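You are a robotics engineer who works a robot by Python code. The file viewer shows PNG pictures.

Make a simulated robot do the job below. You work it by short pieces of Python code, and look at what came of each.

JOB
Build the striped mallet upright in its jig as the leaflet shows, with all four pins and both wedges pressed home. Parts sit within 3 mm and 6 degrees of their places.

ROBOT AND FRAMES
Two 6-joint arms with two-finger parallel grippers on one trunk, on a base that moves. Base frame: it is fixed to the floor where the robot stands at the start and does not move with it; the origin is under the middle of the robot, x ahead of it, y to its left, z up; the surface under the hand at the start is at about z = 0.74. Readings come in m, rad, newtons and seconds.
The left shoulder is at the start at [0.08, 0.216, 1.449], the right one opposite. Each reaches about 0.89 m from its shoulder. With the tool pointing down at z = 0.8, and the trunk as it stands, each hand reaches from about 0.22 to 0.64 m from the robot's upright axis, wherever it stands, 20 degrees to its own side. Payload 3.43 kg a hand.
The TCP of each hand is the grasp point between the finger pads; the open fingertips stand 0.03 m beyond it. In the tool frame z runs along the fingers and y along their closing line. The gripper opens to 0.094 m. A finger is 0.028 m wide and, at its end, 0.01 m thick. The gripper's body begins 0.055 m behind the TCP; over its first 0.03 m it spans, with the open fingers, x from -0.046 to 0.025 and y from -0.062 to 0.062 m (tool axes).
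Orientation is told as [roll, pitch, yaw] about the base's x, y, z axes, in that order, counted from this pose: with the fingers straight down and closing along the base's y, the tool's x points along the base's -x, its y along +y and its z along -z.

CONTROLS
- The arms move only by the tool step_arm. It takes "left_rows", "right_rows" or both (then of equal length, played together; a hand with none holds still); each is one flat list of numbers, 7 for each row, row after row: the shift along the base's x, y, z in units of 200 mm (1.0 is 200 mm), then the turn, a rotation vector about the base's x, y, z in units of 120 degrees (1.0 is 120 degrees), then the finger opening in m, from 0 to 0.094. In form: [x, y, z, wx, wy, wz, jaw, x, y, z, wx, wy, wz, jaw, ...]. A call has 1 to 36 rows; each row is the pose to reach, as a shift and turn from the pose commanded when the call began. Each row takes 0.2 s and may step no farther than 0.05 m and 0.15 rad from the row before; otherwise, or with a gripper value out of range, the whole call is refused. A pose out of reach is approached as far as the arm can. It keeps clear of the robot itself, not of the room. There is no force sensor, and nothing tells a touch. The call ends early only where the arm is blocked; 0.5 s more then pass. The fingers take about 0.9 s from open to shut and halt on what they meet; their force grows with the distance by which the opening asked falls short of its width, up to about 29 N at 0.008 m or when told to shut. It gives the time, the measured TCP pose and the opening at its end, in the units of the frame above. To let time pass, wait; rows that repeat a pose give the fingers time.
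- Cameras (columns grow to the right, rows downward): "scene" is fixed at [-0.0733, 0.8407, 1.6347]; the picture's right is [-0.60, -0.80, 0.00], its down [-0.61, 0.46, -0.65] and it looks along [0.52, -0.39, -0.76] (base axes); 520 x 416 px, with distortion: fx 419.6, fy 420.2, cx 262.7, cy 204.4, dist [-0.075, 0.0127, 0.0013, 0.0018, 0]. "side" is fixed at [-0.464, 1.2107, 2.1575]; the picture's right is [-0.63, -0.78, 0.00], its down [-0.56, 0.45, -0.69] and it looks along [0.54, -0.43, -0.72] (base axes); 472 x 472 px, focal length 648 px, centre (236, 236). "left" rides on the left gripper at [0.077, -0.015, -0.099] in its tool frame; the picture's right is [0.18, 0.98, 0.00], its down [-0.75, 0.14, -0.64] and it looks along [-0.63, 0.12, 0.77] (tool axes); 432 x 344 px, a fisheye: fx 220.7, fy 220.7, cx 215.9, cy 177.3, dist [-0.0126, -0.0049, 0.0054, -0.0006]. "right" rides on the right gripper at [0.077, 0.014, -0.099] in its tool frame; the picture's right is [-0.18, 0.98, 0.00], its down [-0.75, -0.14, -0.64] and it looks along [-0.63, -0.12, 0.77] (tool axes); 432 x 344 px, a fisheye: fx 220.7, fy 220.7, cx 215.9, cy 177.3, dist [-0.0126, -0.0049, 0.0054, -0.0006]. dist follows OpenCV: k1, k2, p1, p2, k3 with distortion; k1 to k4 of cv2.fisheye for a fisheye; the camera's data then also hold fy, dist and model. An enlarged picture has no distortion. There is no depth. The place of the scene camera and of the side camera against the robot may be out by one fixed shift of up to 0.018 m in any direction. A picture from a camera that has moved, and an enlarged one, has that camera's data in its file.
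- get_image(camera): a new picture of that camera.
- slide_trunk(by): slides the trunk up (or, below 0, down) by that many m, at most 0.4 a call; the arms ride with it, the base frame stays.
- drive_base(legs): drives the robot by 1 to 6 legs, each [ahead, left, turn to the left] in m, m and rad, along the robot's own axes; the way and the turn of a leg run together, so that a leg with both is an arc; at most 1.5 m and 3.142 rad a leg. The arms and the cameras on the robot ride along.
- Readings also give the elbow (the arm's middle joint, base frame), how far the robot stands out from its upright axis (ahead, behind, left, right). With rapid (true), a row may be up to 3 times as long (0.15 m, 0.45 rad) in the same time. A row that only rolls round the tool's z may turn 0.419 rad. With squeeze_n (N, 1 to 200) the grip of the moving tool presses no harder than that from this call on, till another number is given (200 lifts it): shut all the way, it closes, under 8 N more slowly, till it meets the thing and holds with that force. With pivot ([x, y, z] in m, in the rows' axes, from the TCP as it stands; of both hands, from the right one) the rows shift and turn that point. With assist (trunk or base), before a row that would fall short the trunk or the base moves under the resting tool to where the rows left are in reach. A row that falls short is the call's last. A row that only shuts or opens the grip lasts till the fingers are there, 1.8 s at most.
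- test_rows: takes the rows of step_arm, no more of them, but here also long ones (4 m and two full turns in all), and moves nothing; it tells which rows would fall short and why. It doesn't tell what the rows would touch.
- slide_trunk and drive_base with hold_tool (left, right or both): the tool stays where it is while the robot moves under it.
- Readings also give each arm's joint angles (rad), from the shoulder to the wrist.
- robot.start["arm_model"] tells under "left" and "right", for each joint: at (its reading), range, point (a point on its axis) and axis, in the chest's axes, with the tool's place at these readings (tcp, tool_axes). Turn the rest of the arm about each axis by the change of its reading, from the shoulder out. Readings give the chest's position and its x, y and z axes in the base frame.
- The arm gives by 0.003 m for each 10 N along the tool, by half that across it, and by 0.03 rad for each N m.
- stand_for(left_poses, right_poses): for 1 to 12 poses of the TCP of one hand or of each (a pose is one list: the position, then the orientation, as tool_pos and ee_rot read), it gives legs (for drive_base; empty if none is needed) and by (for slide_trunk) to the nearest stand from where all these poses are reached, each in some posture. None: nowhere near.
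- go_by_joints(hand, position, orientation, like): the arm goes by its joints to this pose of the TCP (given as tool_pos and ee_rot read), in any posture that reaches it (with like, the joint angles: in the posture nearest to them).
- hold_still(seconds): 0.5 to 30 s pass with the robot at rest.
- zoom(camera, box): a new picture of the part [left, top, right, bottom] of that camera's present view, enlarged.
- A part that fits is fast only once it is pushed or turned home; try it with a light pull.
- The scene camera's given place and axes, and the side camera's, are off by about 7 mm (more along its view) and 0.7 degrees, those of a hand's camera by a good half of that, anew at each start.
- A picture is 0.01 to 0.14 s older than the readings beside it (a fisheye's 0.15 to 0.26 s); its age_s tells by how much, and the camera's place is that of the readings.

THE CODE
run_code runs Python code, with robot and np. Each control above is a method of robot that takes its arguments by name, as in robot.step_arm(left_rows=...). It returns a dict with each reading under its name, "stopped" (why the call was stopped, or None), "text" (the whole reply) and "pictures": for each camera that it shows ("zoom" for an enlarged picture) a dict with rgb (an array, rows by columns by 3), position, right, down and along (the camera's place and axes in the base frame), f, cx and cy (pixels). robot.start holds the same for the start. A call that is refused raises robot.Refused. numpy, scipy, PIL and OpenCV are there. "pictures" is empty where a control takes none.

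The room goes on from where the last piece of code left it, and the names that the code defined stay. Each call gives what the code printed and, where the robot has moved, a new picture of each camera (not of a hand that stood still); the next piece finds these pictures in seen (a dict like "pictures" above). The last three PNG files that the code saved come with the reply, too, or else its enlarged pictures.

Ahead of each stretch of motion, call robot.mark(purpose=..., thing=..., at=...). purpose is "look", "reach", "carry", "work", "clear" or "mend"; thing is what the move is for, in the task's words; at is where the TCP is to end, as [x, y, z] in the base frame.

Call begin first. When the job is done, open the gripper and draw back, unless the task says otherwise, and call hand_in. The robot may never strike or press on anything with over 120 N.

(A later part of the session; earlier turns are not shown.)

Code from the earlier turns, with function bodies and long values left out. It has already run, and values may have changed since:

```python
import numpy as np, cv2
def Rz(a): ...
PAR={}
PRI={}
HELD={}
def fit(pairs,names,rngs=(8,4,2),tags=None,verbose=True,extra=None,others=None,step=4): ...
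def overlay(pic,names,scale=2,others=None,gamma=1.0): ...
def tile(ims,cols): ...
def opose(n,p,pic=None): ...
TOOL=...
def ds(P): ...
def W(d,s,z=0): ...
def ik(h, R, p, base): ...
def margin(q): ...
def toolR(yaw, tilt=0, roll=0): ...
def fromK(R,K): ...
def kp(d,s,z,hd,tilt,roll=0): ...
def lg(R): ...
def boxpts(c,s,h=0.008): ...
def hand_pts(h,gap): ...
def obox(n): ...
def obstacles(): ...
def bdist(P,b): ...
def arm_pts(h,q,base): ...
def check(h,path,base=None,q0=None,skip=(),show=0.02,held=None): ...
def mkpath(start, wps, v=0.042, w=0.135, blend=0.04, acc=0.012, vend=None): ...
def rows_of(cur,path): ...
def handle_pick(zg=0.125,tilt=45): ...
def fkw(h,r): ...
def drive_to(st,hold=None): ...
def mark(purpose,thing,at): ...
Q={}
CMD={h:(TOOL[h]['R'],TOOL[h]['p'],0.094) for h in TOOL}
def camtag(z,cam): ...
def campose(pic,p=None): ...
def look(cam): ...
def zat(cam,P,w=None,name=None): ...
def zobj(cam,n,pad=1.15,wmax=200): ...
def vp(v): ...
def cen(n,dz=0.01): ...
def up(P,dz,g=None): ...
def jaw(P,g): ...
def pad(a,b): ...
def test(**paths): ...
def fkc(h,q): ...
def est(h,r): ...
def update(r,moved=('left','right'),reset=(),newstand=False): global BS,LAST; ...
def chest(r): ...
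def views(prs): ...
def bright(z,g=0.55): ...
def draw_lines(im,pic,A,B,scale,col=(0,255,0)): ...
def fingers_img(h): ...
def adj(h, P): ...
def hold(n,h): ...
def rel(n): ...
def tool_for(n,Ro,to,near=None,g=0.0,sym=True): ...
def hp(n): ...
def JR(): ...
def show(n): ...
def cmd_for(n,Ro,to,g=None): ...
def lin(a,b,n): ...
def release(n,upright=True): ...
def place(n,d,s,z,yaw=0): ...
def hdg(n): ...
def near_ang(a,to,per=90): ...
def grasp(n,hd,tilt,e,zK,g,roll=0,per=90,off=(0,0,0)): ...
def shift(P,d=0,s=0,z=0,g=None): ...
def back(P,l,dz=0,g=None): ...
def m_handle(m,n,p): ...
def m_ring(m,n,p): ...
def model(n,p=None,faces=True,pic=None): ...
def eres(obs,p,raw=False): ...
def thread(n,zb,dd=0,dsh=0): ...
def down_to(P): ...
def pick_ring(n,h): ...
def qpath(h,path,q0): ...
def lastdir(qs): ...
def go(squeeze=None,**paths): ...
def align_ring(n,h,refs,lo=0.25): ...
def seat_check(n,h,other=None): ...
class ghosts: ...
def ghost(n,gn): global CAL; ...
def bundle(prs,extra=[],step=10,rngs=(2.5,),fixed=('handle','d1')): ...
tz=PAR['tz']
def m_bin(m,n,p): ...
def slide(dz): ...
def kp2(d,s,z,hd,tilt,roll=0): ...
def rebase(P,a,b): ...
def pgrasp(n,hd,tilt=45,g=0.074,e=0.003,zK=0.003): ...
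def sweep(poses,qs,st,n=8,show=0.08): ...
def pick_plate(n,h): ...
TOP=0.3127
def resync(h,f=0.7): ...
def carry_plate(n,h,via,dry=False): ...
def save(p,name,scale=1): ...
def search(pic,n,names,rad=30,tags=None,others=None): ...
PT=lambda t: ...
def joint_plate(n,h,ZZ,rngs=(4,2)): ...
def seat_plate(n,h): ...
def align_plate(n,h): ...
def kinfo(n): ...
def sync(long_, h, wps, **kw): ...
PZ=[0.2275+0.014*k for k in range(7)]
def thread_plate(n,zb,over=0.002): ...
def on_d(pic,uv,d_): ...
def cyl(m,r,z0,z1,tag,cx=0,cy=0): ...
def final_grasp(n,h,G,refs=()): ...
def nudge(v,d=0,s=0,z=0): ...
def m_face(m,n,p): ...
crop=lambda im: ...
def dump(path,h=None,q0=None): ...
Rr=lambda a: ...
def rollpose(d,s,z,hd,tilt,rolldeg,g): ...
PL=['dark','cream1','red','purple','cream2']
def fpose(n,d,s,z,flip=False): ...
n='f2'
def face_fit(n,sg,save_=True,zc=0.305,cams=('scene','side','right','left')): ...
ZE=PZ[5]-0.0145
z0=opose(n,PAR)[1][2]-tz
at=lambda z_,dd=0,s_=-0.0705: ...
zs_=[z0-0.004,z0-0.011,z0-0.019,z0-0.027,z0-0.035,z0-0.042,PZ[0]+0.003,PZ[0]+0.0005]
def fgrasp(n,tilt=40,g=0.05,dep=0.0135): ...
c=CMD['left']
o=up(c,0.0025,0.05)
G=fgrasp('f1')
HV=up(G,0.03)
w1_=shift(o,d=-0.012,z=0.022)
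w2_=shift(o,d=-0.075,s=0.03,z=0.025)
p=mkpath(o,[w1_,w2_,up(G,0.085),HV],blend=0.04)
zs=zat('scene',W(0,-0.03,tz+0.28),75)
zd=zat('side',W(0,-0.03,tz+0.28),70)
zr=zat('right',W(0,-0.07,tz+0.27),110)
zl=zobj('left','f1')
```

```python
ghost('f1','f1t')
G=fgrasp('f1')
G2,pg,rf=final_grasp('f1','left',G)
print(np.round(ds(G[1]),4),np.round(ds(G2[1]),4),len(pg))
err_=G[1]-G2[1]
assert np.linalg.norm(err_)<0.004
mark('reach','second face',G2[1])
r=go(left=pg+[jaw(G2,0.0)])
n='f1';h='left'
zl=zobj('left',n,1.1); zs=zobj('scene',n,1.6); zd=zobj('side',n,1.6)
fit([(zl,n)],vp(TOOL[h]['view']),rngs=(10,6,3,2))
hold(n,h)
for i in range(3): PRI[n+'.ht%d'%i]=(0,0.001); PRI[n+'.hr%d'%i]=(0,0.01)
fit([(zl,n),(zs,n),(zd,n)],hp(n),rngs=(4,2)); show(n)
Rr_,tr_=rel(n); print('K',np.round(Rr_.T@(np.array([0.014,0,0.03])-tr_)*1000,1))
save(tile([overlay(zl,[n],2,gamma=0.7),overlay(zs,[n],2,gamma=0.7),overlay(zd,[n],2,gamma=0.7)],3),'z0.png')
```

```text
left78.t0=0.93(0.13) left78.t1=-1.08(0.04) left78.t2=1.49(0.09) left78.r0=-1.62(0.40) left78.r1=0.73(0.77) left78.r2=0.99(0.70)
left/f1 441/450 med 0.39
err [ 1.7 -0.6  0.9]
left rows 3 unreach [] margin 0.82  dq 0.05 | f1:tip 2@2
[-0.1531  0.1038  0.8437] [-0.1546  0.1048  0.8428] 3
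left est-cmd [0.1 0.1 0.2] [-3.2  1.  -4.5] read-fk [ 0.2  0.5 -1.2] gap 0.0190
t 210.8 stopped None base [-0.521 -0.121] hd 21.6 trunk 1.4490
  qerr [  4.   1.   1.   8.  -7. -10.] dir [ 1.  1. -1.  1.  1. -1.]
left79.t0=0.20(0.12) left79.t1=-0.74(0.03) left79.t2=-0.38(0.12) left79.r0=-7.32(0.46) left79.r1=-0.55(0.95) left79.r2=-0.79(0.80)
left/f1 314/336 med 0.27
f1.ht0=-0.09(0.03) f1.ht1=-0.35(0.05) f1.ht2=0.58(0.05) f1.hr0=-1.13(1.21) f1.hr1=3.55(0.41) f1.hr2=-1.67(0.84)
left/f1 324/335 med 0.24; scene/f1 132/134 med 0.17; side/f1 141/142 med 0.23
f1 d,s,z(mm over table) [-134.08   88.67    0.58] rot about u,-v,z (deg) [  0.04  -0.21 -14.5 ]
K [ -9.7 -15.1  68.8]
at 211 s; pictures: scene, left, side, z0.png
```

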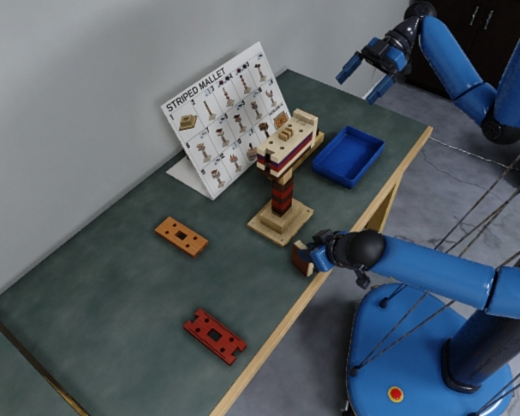

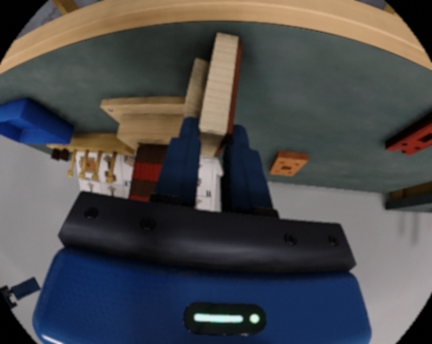

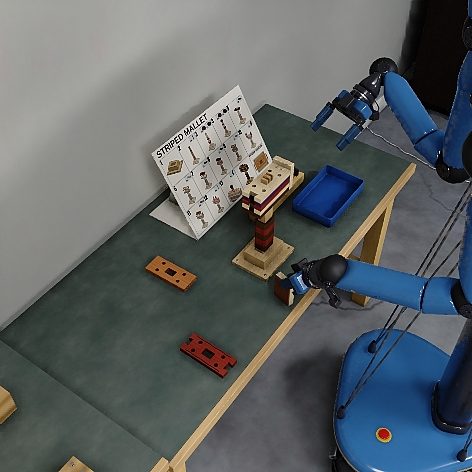

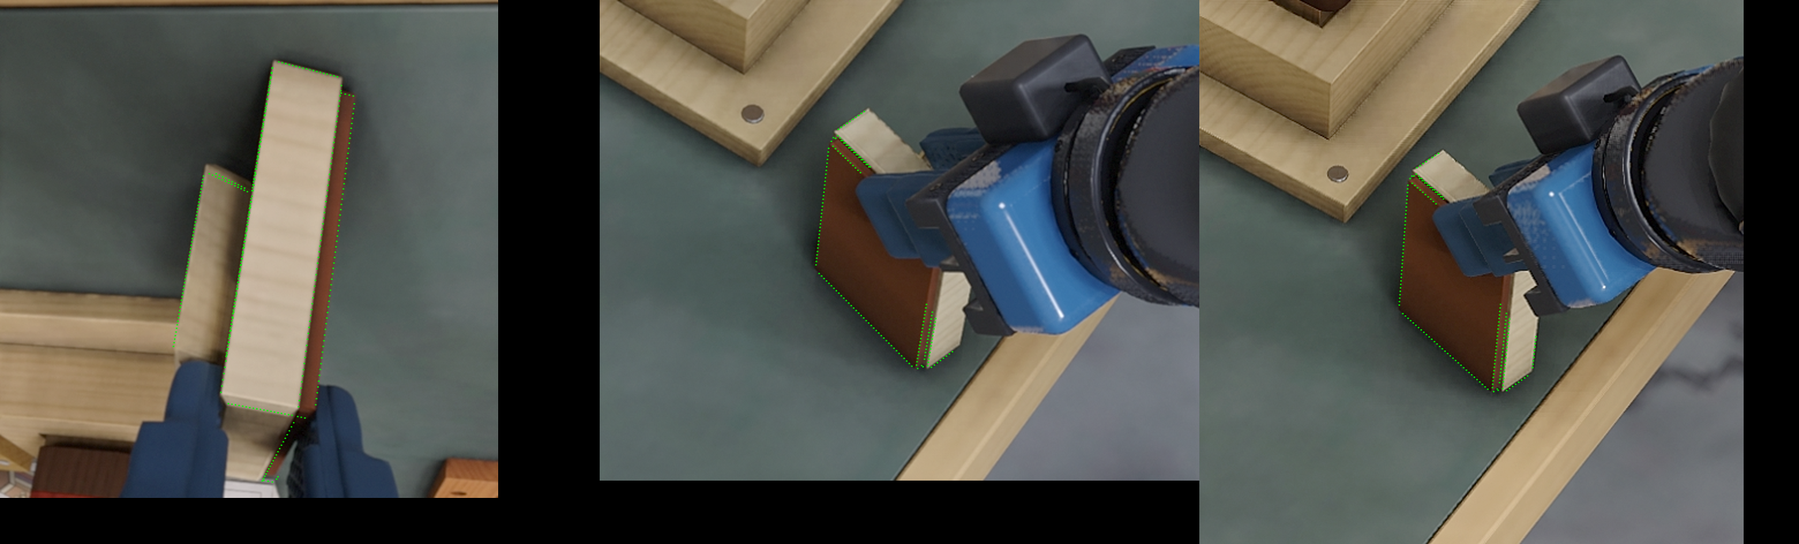

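```python
c=CMD['left']
ZH=PZ[5]-0.0145+0.005
HOV=fpose('f1',0,0.0735,ZH)
Rr_,tr_=rel('f1'); print('key dir',np.round(ds(W(0,0,0)+(HOV[0]@Rr_)[:,0]),2))
via=[up(c,0.05),fpose('f1',-0.07,0.108,0.21),fpose('f1',-0.005,0.100,ZH+0.010),fpose('f1',0,0.079,ZH+0.007)]
p=mkpath(c,via+[HOV],blend=0.03,vend=(0.004,0.005)); dump(p,'left'); check('left',p,show=0.03)
for P_ in p[-7:]: print(np.round(ds(P_[1]+P_[0]@tr_)-[0,0,tz],4))
```

```text
key dir [-0. -1. -0.]
0 [-0.155  0.105  0.853] hd -14 tilt 40 xz -0.64 0.0 [-0.26 -0.28  0.    1.71  0.33 -0.8  -0.52] 0.85
1 [-0.155  0.105  0.876] hd -14 tilt 40 xz -0.64 0.0 [-0.26 -0.29  0.    1.79  0.31 -0.86 -0.49] 0.77
2 [-0.148  0.106  0.909] hd -13 tilt 40 xz -0.64 0.0 [-0.27 -0.29  0.    1.9   0.26 -0.95 -0.41] 0.67
3 [-0.134  0.109  0.946] hd -10 tilt 40 xz -0.64 0.0 [-0.29 -0.26  0.    1.99  0.19 -1.06 -0.29] 0.58
4 [-0.12   0.112  0.982] hd -7 tilt 40 xz -0.64 0.0 [-0.31 -0.21  0.    2.06  0.13 -1.16 -0.19] 0.5
5 [-0.106  0.115  1.019] hd -4 tilt 40 xz -0.64 0.0 [-0.32 -0.15  0.    2.12  0.08 -1.28 -0.1 ] 0.44
6 [-0.091  0.118  1.055] hd -1 tilt 40 xz -0.64 0.0 [-0.34 -0.07  0.    2.17  0.04 -1.4  -0.03] 0.4
7 [-0.068  0.115  1.087] hd -1 tilt 40 xz -0.64 0.0 [-0.35  0.03  0.    2.17  0.03 -1.5  -0.02] 0.4
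8 [-0.045  0.112  1.118] hd -1 tilt 40 xz -0.64 0.0 [-0.36  0.13  0.    2.15  0.02 -1.59 -0.01] 0.42
9 [-0.028  0.103  1.138] hd -1 tilt 40 xz -0.64 0.0 [-0.38  0.21  0.    2.12  0.01 -1.63  0.01] 0.37
10 [-0.024  0.087  1.134] hd -1 tilt 40 xz -0.64 0.0 [-0.43  0.21  0.    2.1  -0.02 -1.62  0.04] 0.39
11 [-0.024  0.084  1.13 ] hd -1 tilt 40 xz -0.64 0.0 [-0.44  0.21  0.    2.1  -0.03 -1.6   0.05] 0.4
left rows 12 unreach [] margin 0.37  dq 0.12 | cream2:held -5@10, purple:held 5@11, table:held 11@0, red:held 19@11, cream1:held 22@7, dark:held 23@7
[-0.0831  0.1043  0.177 ]
[-0.0671  0.1073  0.2131]
[-0.0442  0.1048  0.245 ]
[-0.0213  0.102   0.2759]
[-0.0042  0.093   0.2958]
[-0.      0.0768  0.292 ]
[-0.      0.0735  0.288 ]
at 211 s; pictures: none, as the robot has not moved
```

```python
mark('carry','second face',HOV[1])
r=go(left=p+[p[-1]]*2); show('f1')
Z=face_fit('f1',1)
```

```text
left est-cmd [-0.7 -0.6  2.2] [-2.2 -2.2 -1.2] read-fk [-0.1 -0.5 -0.4] gap 0.0191
t 213.9 stopped None base [-0.521 -0.121] hd 21.6 trunk 1.4490
  qerr [ 0.  1.  6.  3. -6.  1.] dir [-1.  -0.6 -1.  -1.   1.   1. ]
f1 d,s,z(mm over table) [ -0.67  72.81 290.3 ] rot about u,-v,z (deg) [-0.09  0.15 -0.07]
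f1 d,s,z(mm over table) [ -0.38  72.11 291.22] rot about u,-v,z (deg) [-0.18  0.27  0.08]
f1 d,s,z(mm over table) [  0.25  71.89 290.31] rot about u,-v,z (deg) [-0.24  0.35 -0.09]
at 214 s; pictures: scene, left, side, z0.png
```

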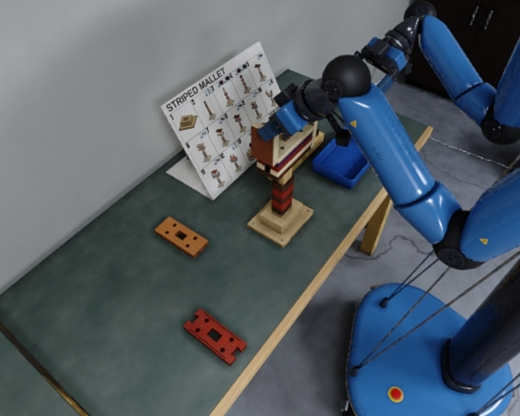

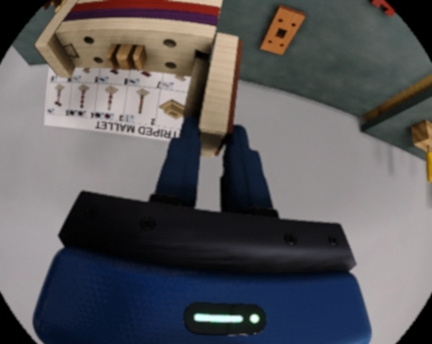

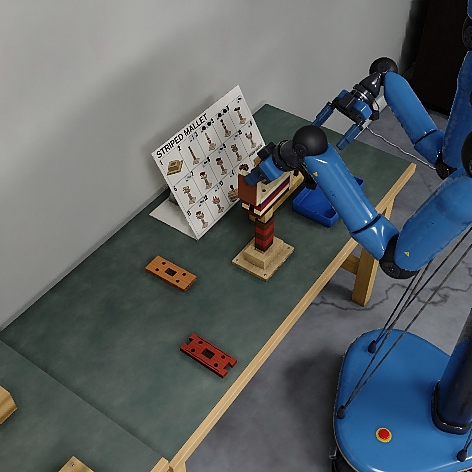

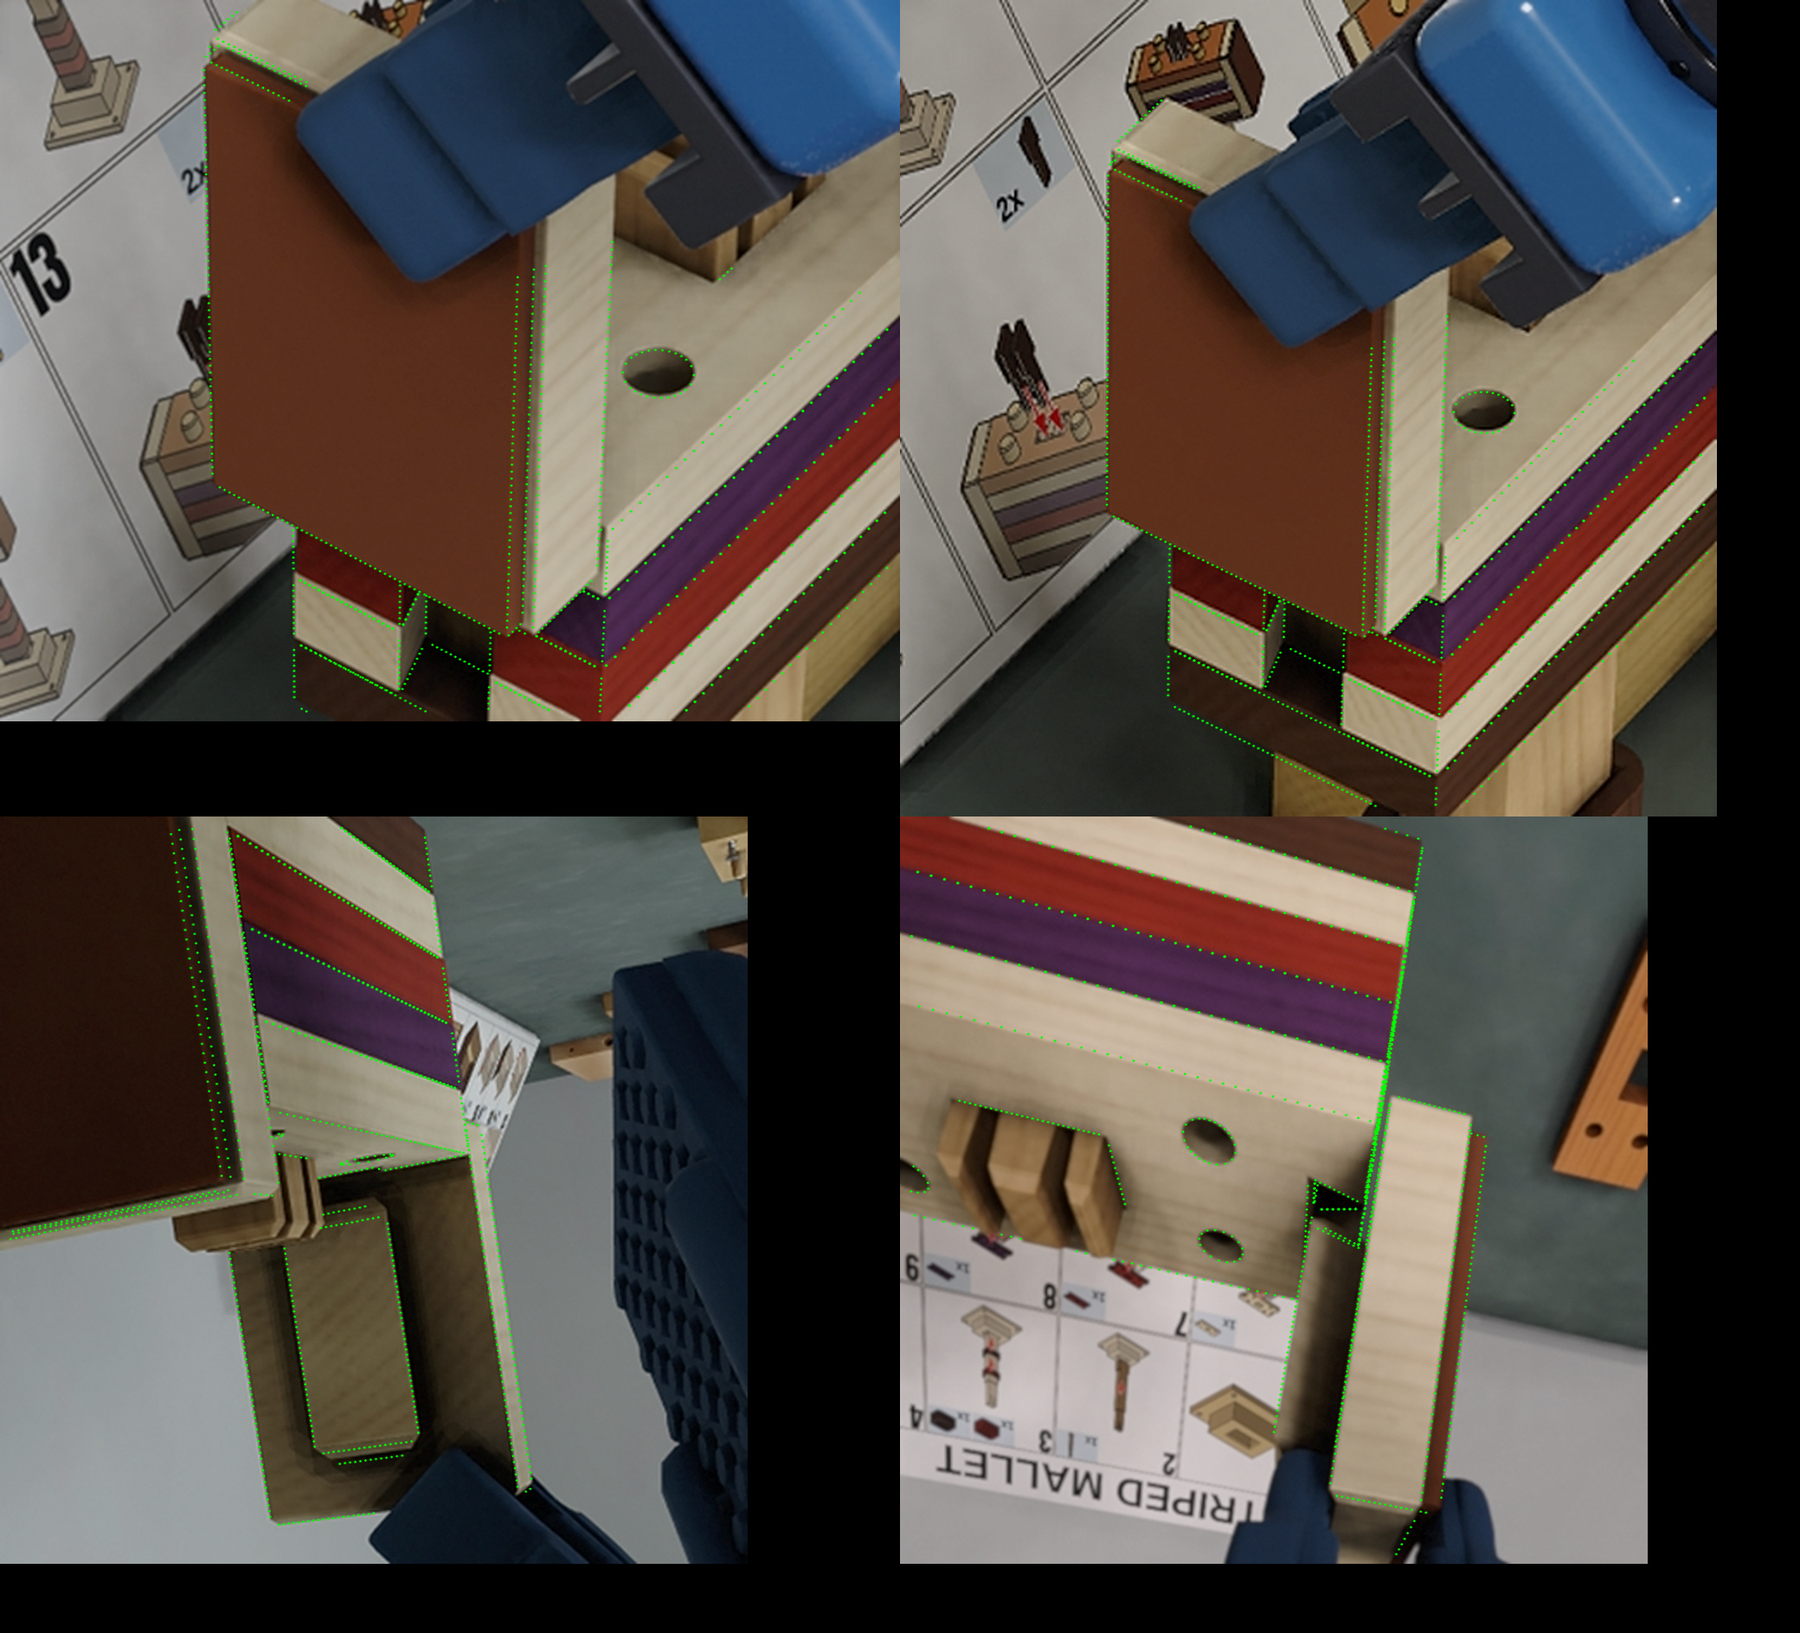

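```python
n='f1'
at=lambda z_,dd=0,s_=0.0704: cmd_for(n,JR(),W(dd,s_,tz+z_))
p=[at(ZE+0.005),at(ZE+0.0025),at(ZE+0.0005),at(ZE-0.0015),at(ZE-0.004),at(ZE-0.007)]
mark('carry','second face',at(PZ[0])[1])
r=go(left=p+[p[-1]]); show(n)
Z=face_fit(n,1)
```

```text
left est-cmd [-0.6 -0.2  0.2] [-1.5  0.3 -4.4] read-fk [-0.  -0.2 -0.7] gap 0.0191
t 215.5 stopped None base [-0.521 -0.121] hd 21.6 trunk 1.4490
  qerr [ 2. -0.  2.  6. -3. -5.] dir [-1. -1. -1. -1.  1.  1.]
f1 d,s,z(mm over table) [ -0.38  71.58 273.06] rot about u,-v,z (deg) [ 0.22 -0.2  -0.34]
f1 d,s,z(mm over table) [ -0.5   70.16 274.72] rot about u,-v,z (deg) [ 0.11 -0.06 -0.2 ]
f1 d,s,z(mm over table) [  0.05  70.3  273.66] rot about u,-v,z (deg) [ 0.   -0.04 -0.16]
at 216 s; pictures: scene, left, side, z0.png
```

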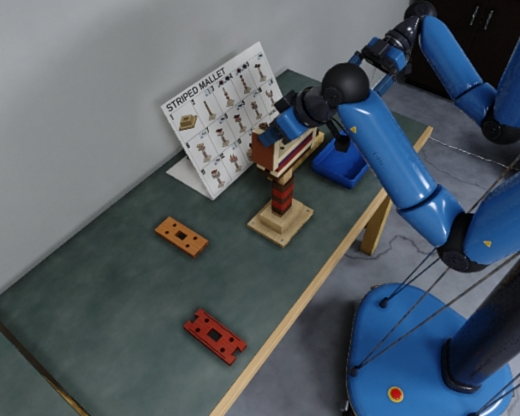

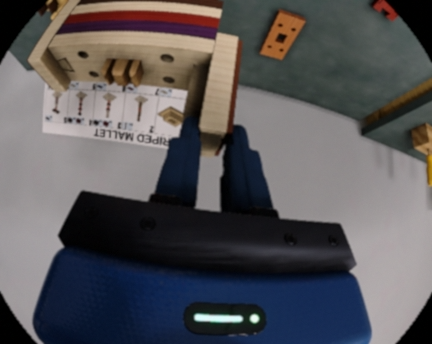

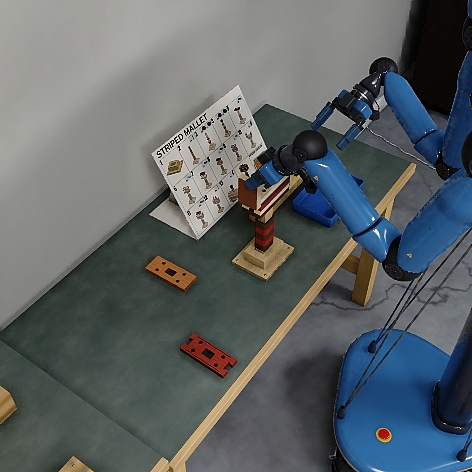

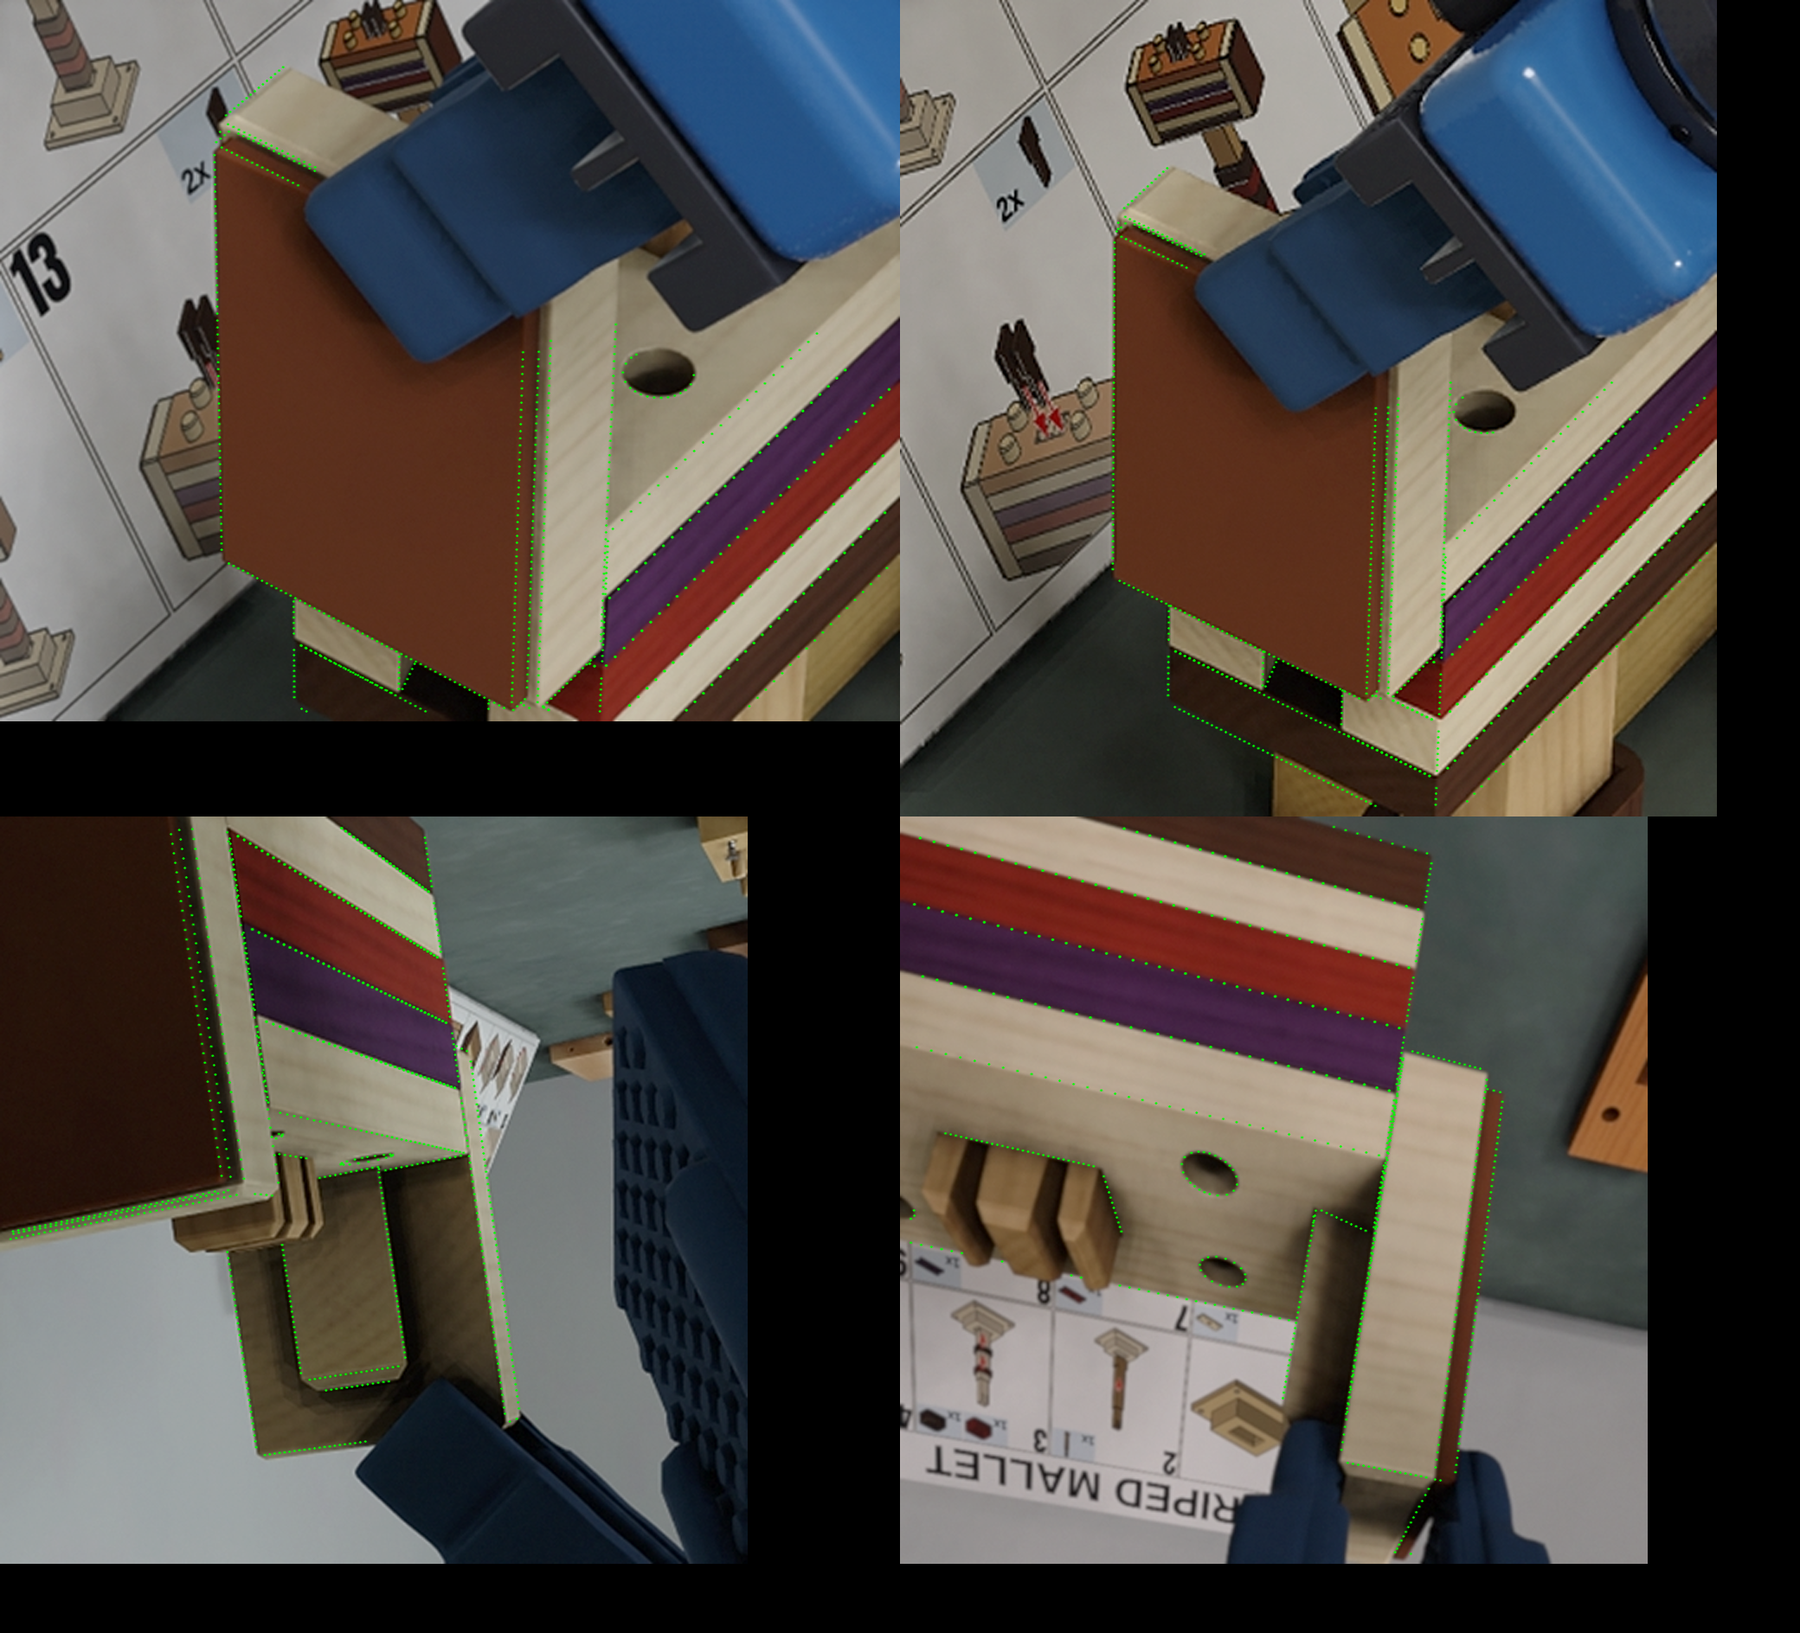

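```python
z0=opose(n,PAR)[1][2]-tz
zs_=[z0-0.004,z0-0.011,z0-0.019,z0-0.027,z0-0.035,z0-0.041,PZ[0]+0.0025,PZ[0]+0.001]
p=[at(z_) for z_ in zs_]
r=go(left=p+[p[-1]]); show(n)
Z=face_fit(n,1,zc=0.275)
```

```text
left est-cmd [-0.4 -0.3  1.2] [-1.6 -0.5 -6.5] read-fk [-0.6 -0.2 -0.2] gap 0.0191
t 217.4 stopped None base [-0.521 -0.121] hd 21.6 trunk 1.4490
  qerr [ 3.  0.  4.  8. -3. -7.] dir [-0.1 -1.  -1.  -0.5  1.   1. ]
f1 d,s,z(mm over table) [  0.27  71.55 227.84] rot about u,-v,z (deg) [ 0.05 -0.16 -0.22]
f1 d,s,z(mm over table) [ -0.12  70.03 228.51] rot about u,-v,z (deg) [ 0.03 -0.12 -0.24]
f1 d,s,z(mm over table) [ -0.04  70.62 229.05] rot about u,-v,z (deg) [ 0.13  0.01 -0.33]
at 217 s; pictures: scene, left, side, z0.png
```

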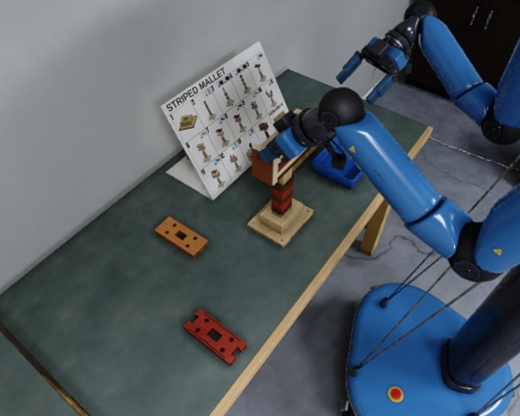

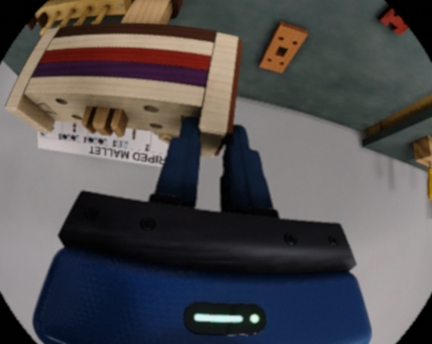

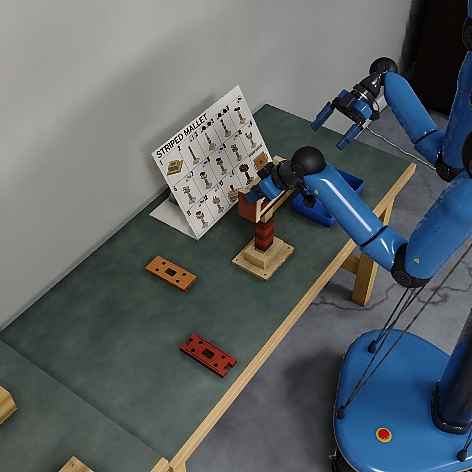

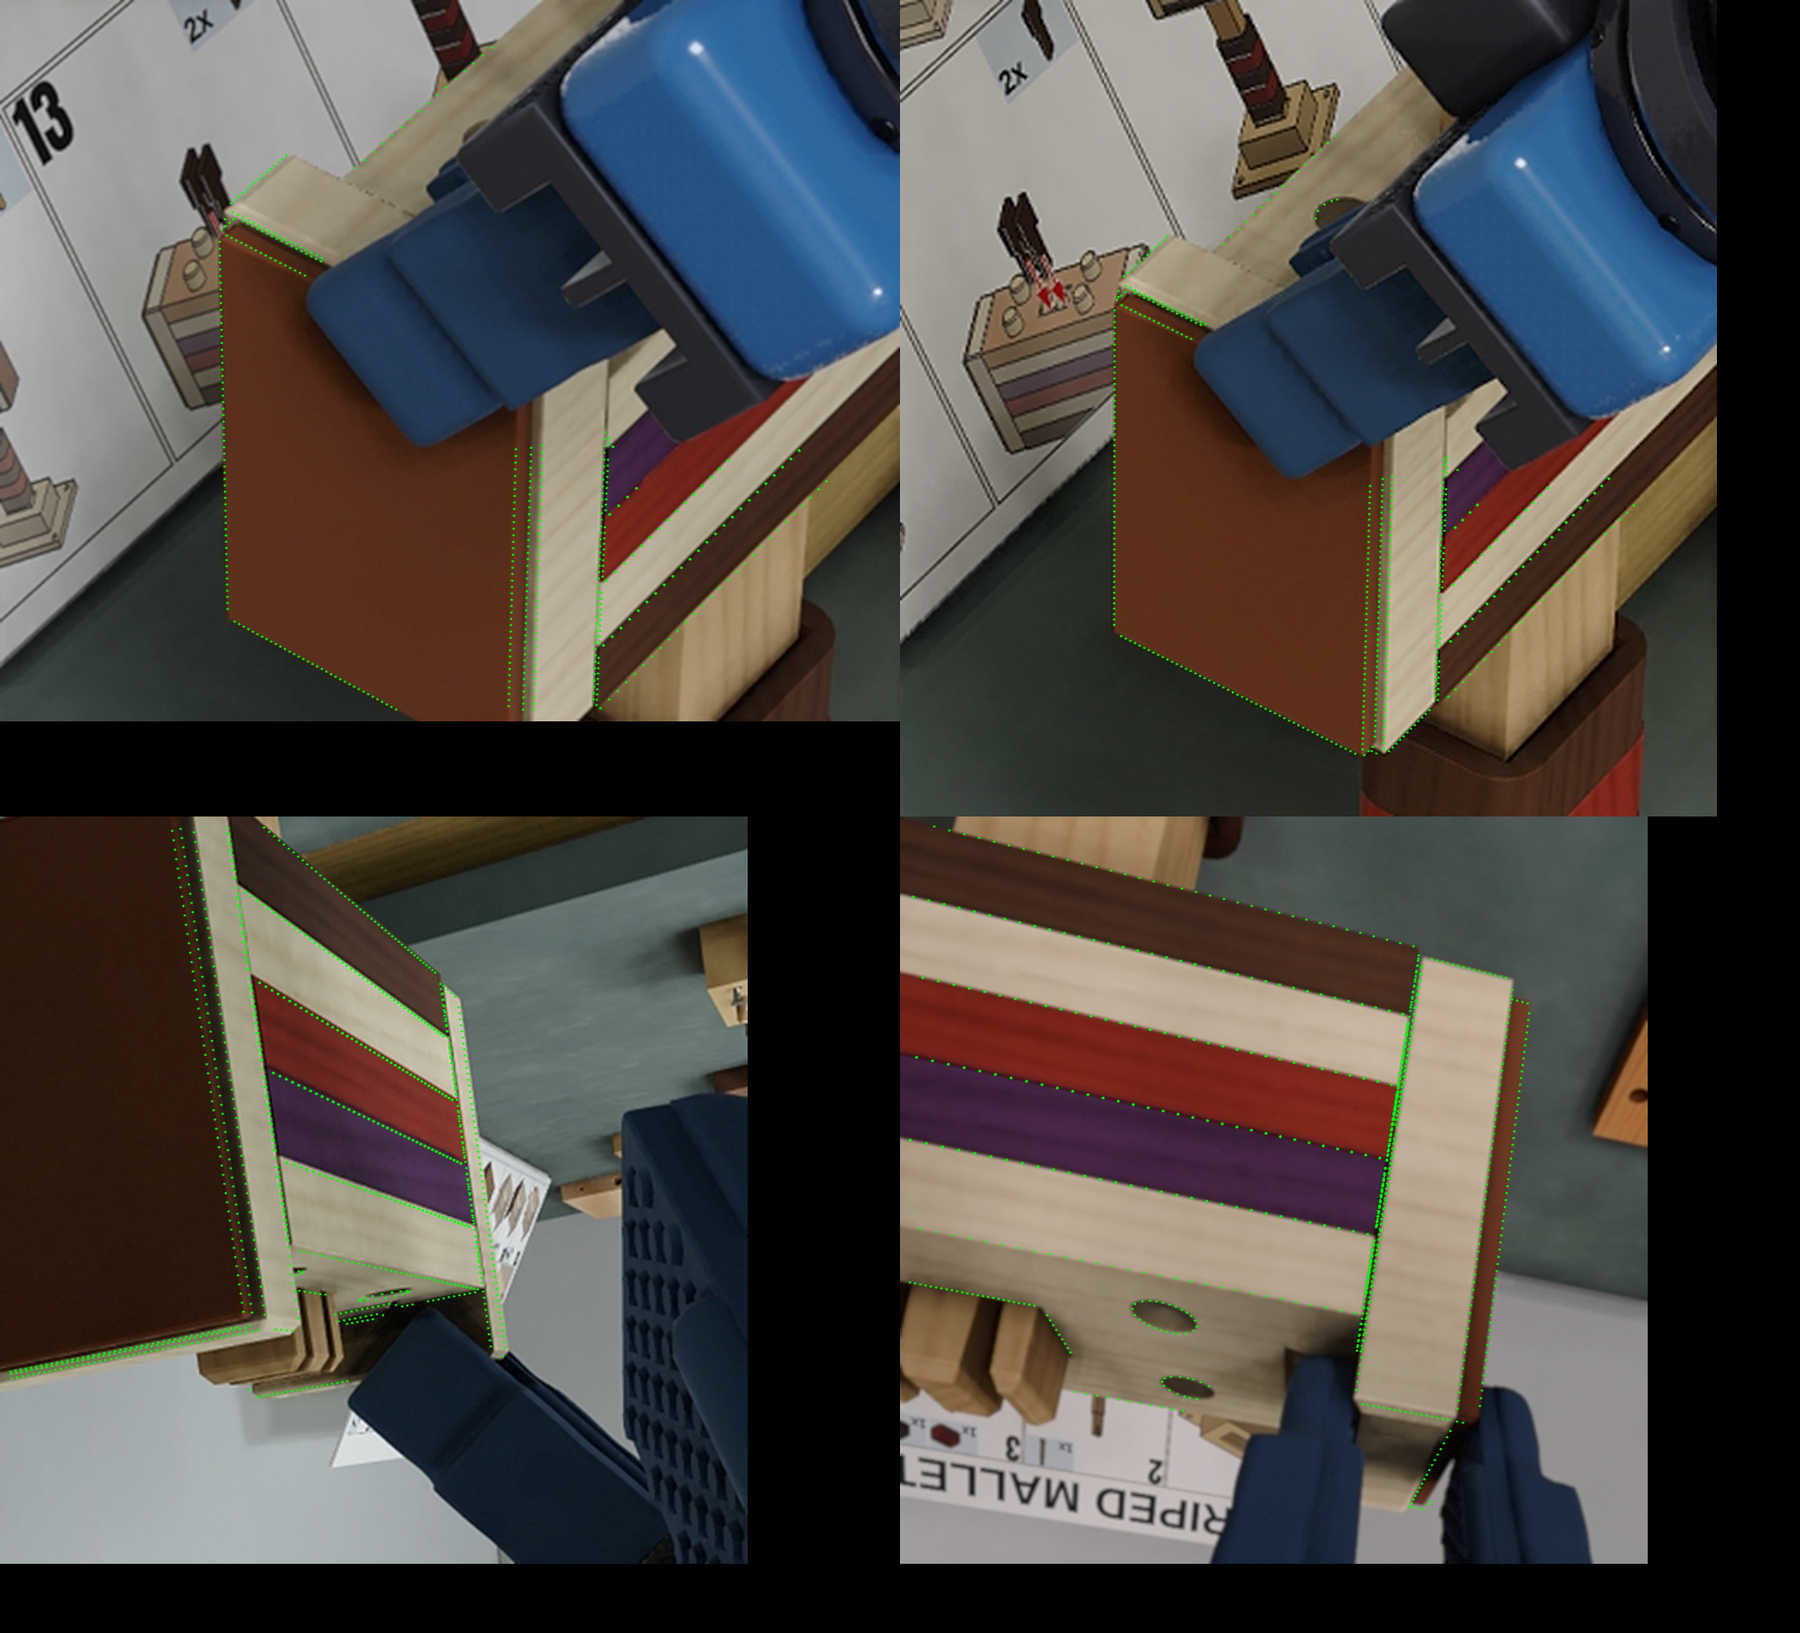

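```python
HELD.clear(); place('f1',0,0.0705,PZ[0],180); show('f1'); print(np.round(ds(W(0,0,0)+opose('f1',PAR)[0][:,0]),2))
DONEF=['f2','f1']
def B_(z): b=BS.copy(); b[3]=z; return b
def best(h,P,b):
    qs=ik(h,P[0],P[1],b)
    if qs is None or len(qs)==0: return None
    q=qs[0]; return np.round(q,2),round(margin(q),2)
for tilt in (30,35,40,45,50):
    G=pgrasp('orange',0,tilt=tilt,zK=0.0005)
    print(tilt,[(z_,best('left',G,B_(z_))) for z_ in (1.29,1.35)])
    PP=kp2(0,0.003,tz+TOP+0.012,-90,tilt,180)
    print('    place',[(z_,best('left',PP,B_(z_))) for z_ in (1.45,1.50)])
```

```text
f1 d,s,z(mm over table) [ -0.   70.5 227.5] rot about u,-v,z (deg) [ 0.    0.   53.24]
[ 0.8 -0.6  0. ]
30 [(1.29, None), (1.35, None)]
    place [(1.45, (array([-0.38,  0.57,  0.  ,  1.47,  0.58, -1.98,  1.82]), np.float64(0.03))), (1.5, (array([-0.38,  0.53,  0.  ,  1.38,  0.55, -1.86,  1.75]), np.float64(0.14)))]
35 [(1.29, (array([-0.2 ,  0.84,  0.  ,  0.42,  0.15, -0.66,  2.9 ]), np.float64(0.11))), (1.35, None)]
    place [(1.45, (array([-0.34,  0.56,  0.  ,  1.46,  0.67, -1.95,  1.81]), np.float64(0.06))), (1.5, (array([-0.34,  0.52,  0.  ,  1.36,  0.64, -1.84,  1.73]), np.float64(0.16)))]
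40 [(1.29, (array([-0.2 ,  0.73,  0.  ,  0.59,  0.17, -0.64,  2.88]), np.float64(0.13))), (1.35, None)]
    place [(1.45, (array([-0.31,  0.55,  0.  ,  1.43,  0.75, -1.92,  1.8 ]), np.float64(0.08))), (1.5, (array([-0.31,  0.52,  0.  ,  1.33,  0.72, -1.82,  1.7 ]), np.float64(0.18)))]
45 [(1.29, (array([-0.19,  0.66,  0.  ,  0.68,  0.22, -0.57,  2.84]), np.float64(0.16))), (1.35, None)]
    place [(1.45, (array([-0.28,  0.55,  0.  ,  1.4 ,  0.84, -1.9 ,  1.78]), np.float64(0.11))), (1.5, (array([-0.28,  0.52,  0.  ,  1.29,  0.81, -1.8 ,  1.67]), np.float64(0.2)))]
50 [(1.29, (array([-0.19,  0.61,  0.  ,  0.72,  0.28, -0.48,  2.78]), np.float64(0.22))), (1.35, None)]
    place [(1.45, (array([-0.25,  0.54,  0.  ,  1.36,  0.92, -1.88,  1.76]), np.float64(0.13))), (1.5, (array([-0.25,  0.52,  0.  ,  1.24,  0.89, -1.79,  1.64]), np.float64(0.22)))]
at 217 s; pictures: none, as the robot has not moved
```

```python
place('f1',0,0.0705,PZ[0],np.pi); print(np.round(ds(W(0,0,0)+opose('f1',PAR)[0][:,0]),2))
def mg(h,P,b):
    x=best(h,P,b); return None if x is None else float(x[1])
for zt in (1.40,1.45,1.48):
  for hd,tilt in ((0,40),(0,45),(0,50),(15,45),(30,45)):
    row=[mg('right',kp(0.1,s_,tz+0.086,hd,tilt),B_(zt)) for s_ in(-0.14,-0.18,-0.22,-0.26)]+[mg('right',kp(0.1,s_,tz+0.045,hd,tilt),B_(zt)) for s_ in(-0.2945,-0.33)]
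    row2=[mg('right',kp(d_,s_,tz+0.405,hd,tilt),B_(zt)) for d_ in(-0.015,0.015) for s_ in(-0.037,0.037)]
    print(zt,hd,tilt,row,row2)
```

```text
[ 0. -1.  0.]
1.4 0 40 [0.96, 0.92, 0.88, 0.87, 1.01, 1.01] [-0.08, -0.04, -0.04, 0.01]
1.4 0 45 [0.96, 0.92, 0.88, 0.87, 1.01, 1.02] [0.01, 0.04, 0.06, 0.09]
1.4 0 50 [0.97, 0.93, 0.9, 0.88, 1.02, 1.03] [0.11, 0.13, 0.15, 0.17]
1.4 15 45 [0.93, 0.9, 0.88, 0.88, 1.03, 1.05] [0.07, 0.11, 0.11, 0.15]
1.4 30 45 [0.94, 0.92, 0.92, 0.93, 1.07, 1.01] [0.08, 0.15, 0.13, 0.19]
1.45 0 40 [1.12, 1.1, 1.06, 1.05, 1.05, 1.05] [0.06, 0.08, 0.1, 0.12]
1.45 0 45 [1.11, 1.1, 1.07, 1.05, 1.04, 1.04] [0.15, 0.16, 0.19, 0.2]
1.45 0 50 [1.1, 1.09, 1.05, 1.03, 1.02, 1.01] [0.25, 0.24, 0.29, 0.28]
1.45 15 45 [1.12, 1.08, 1.07, 1.06, 1.02, 1.0] [0.18, 0.25, 0.24, 0.29]
1.45 30 45 [1.13, 1.11, 1.11, 1.12, 0.95, 0.91] [0.13, 0.29, 0.21, 0.34]
1.48 0 40 [0.99, 1.04, 1.08, 1.1, 0.91, 0.9] [0.15, 0.16, 0.19, 0.2]
1.48 0 45 [0.98, 1.03, 1.07, 1.09, 0.89, 0.89] [0.24, 0.23, 0.28, 0.27]
1.48 0 50 [0.96, 1.01, 1.05, 1.06, 0.86, 0.86] [0.3, 0.31, 0.36, 0.35]
1.48 15 45 [1.02, 1.05, 1.07, 1.08, 0.87, 0.84] [0.22, 0.34, 0.28, 0.37]
1.48 30 45 [1.0, 1.02, 1.03, 1.02, 0.79, 0.75] [0.18, 0.34, 0.25, 0.4]
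at 217 s; pictures: none, as the robot has not moved
```

```python
c=CMD['left']; o=up(c,0.0025,0.05)
G=pgrasp('orange',0,tilt=45,zK=0.0005); ZP=1.29; dzs=ZP-BS[3]
HV=up(G,0.035); HVh=up(HV,-dzs)
print(np.round(ds(G[1]),4),G[2])
w1_=shift(o,d=-0.006,s=0.004,z=0.028)
for sg in (1,-1):
    w2_=rollpose(0.02,0.17,1.085,0,41,sg*25,0.074); w3_=rollpose(0.09,0.21,1.03,0,43,sg*100,0.074)
    p=mkpath(o,[w1_,w2_,w3_,HVh],blend=0.04,w=0.145)
    print(sg,len(p)); check('left',p,show=0.05)
```

```text
[0.1618 0.2111 0.7728] 0.074
1 25
left rows 25 unreach [] margin -0.12 (21, array([-0.19,  0.56,  0.  ,  1.01,  0.16, -0.81, -3.12])) dq 6.15 | f1:tip 1@0, cream2:tip 14@0, purple:tip 28@0, handle2:tip 33@0, red:tip 42@0
-1 25
left rows 25 unreach [] margin 0.11 (24, array([-0.19,  0.61,  0.  ,  0.88,  0.18, -0.72,  2.89])) dq 0.14 | f1:tip 1@0, cream2:tip 14@0, purple:tip 28@0, handle2:tip 33@0, red:tip 42@0
at 217 s; pictures: none, as the robot has not moved
```

```python
check('right',[up(CMD['right'],dzs*t_) for t_ in (0.5,1.0)],base=B_(ZP),show=0.08)
check('left',[HV,G],base=B_(ZP),q0=qpath('left',p,Q['left'])[-1],show=0.05)
mark('clear','second face',o[1])
r=go(left=[o])
mark('reach','orange plate',HV[1])
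r=go(left=p)
assert r['stopped'] is None
r=slide(dzs)
print(r['stopped'])
zs=zat('scene',W(0,0,tz+0.28),85); zd=zat('side',W(0,0,tz+0.28),80); zl=zobj('left','orange')
save(tile([overlay(z_,PL+['f2','f1'],2,gamma=0.8) for z_ in (zs,zd)]+[overlay(zl,['orange'],2,gamma=0.8)],2),'z0.png')
```

```text
right rows 2 unreach [] margin -0.02 (0, array([ 0.74, -0.03,  0.  ,  2.37,  1.12, -2.02, -0.93])) dq 0.27 | 
left rows 2 unreach [] margin 0.11 (0, array([-0.19,  0.61,  0.  ,  0.88,  0.18, -0.72,  2.89])) dq 0.20 | table:tip 0@1, orange:tip 8@1
left est-cmd [-0.2  0.1  1.1] [-1.  -0.1  1.8] read-fk [ 0.8 -0.2 -0.2] gap 0.0500
t 218.6 stopped None base [-0.521 -0.121] hd 21.6 trunk 1.4490
  qerr [ 1.  1.  4.  1. -5.  1.] dir [-0.   0.7  1.   0.  -1.  -0.1]
left est-cmd [-2.2  0.9  0.8] [ 3.3  0.1 -1.1] read-fk [ 0.3  0.8 -0.8] gap 0.0739
t 224.0 stopped None base [-0.521 -0.121] hd 21.6 trunk 1.4490
  qerr [  2.  -9.  19.  -2. -10.  -2.] dir [-1.  1. -1.  1.  1.  1.]
left est-cmd [-1.8  1.2  2.5] [ 5.5  0.  -2.5] read-fk [-1.2  0.4  0.1] gap 0.0739
right est-cmd [-0.3 -1.6  1.5] [ 1.6  0.2 -3.6] read-fk [-0.8 -1.2 -1.8] gap 0.0939
t 226.5 stopped None base [-0.521 -0.121] hd 21.6 trunk 1.2900
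None
at 226 s; pictures: scene, right, left, side, z0.png
```

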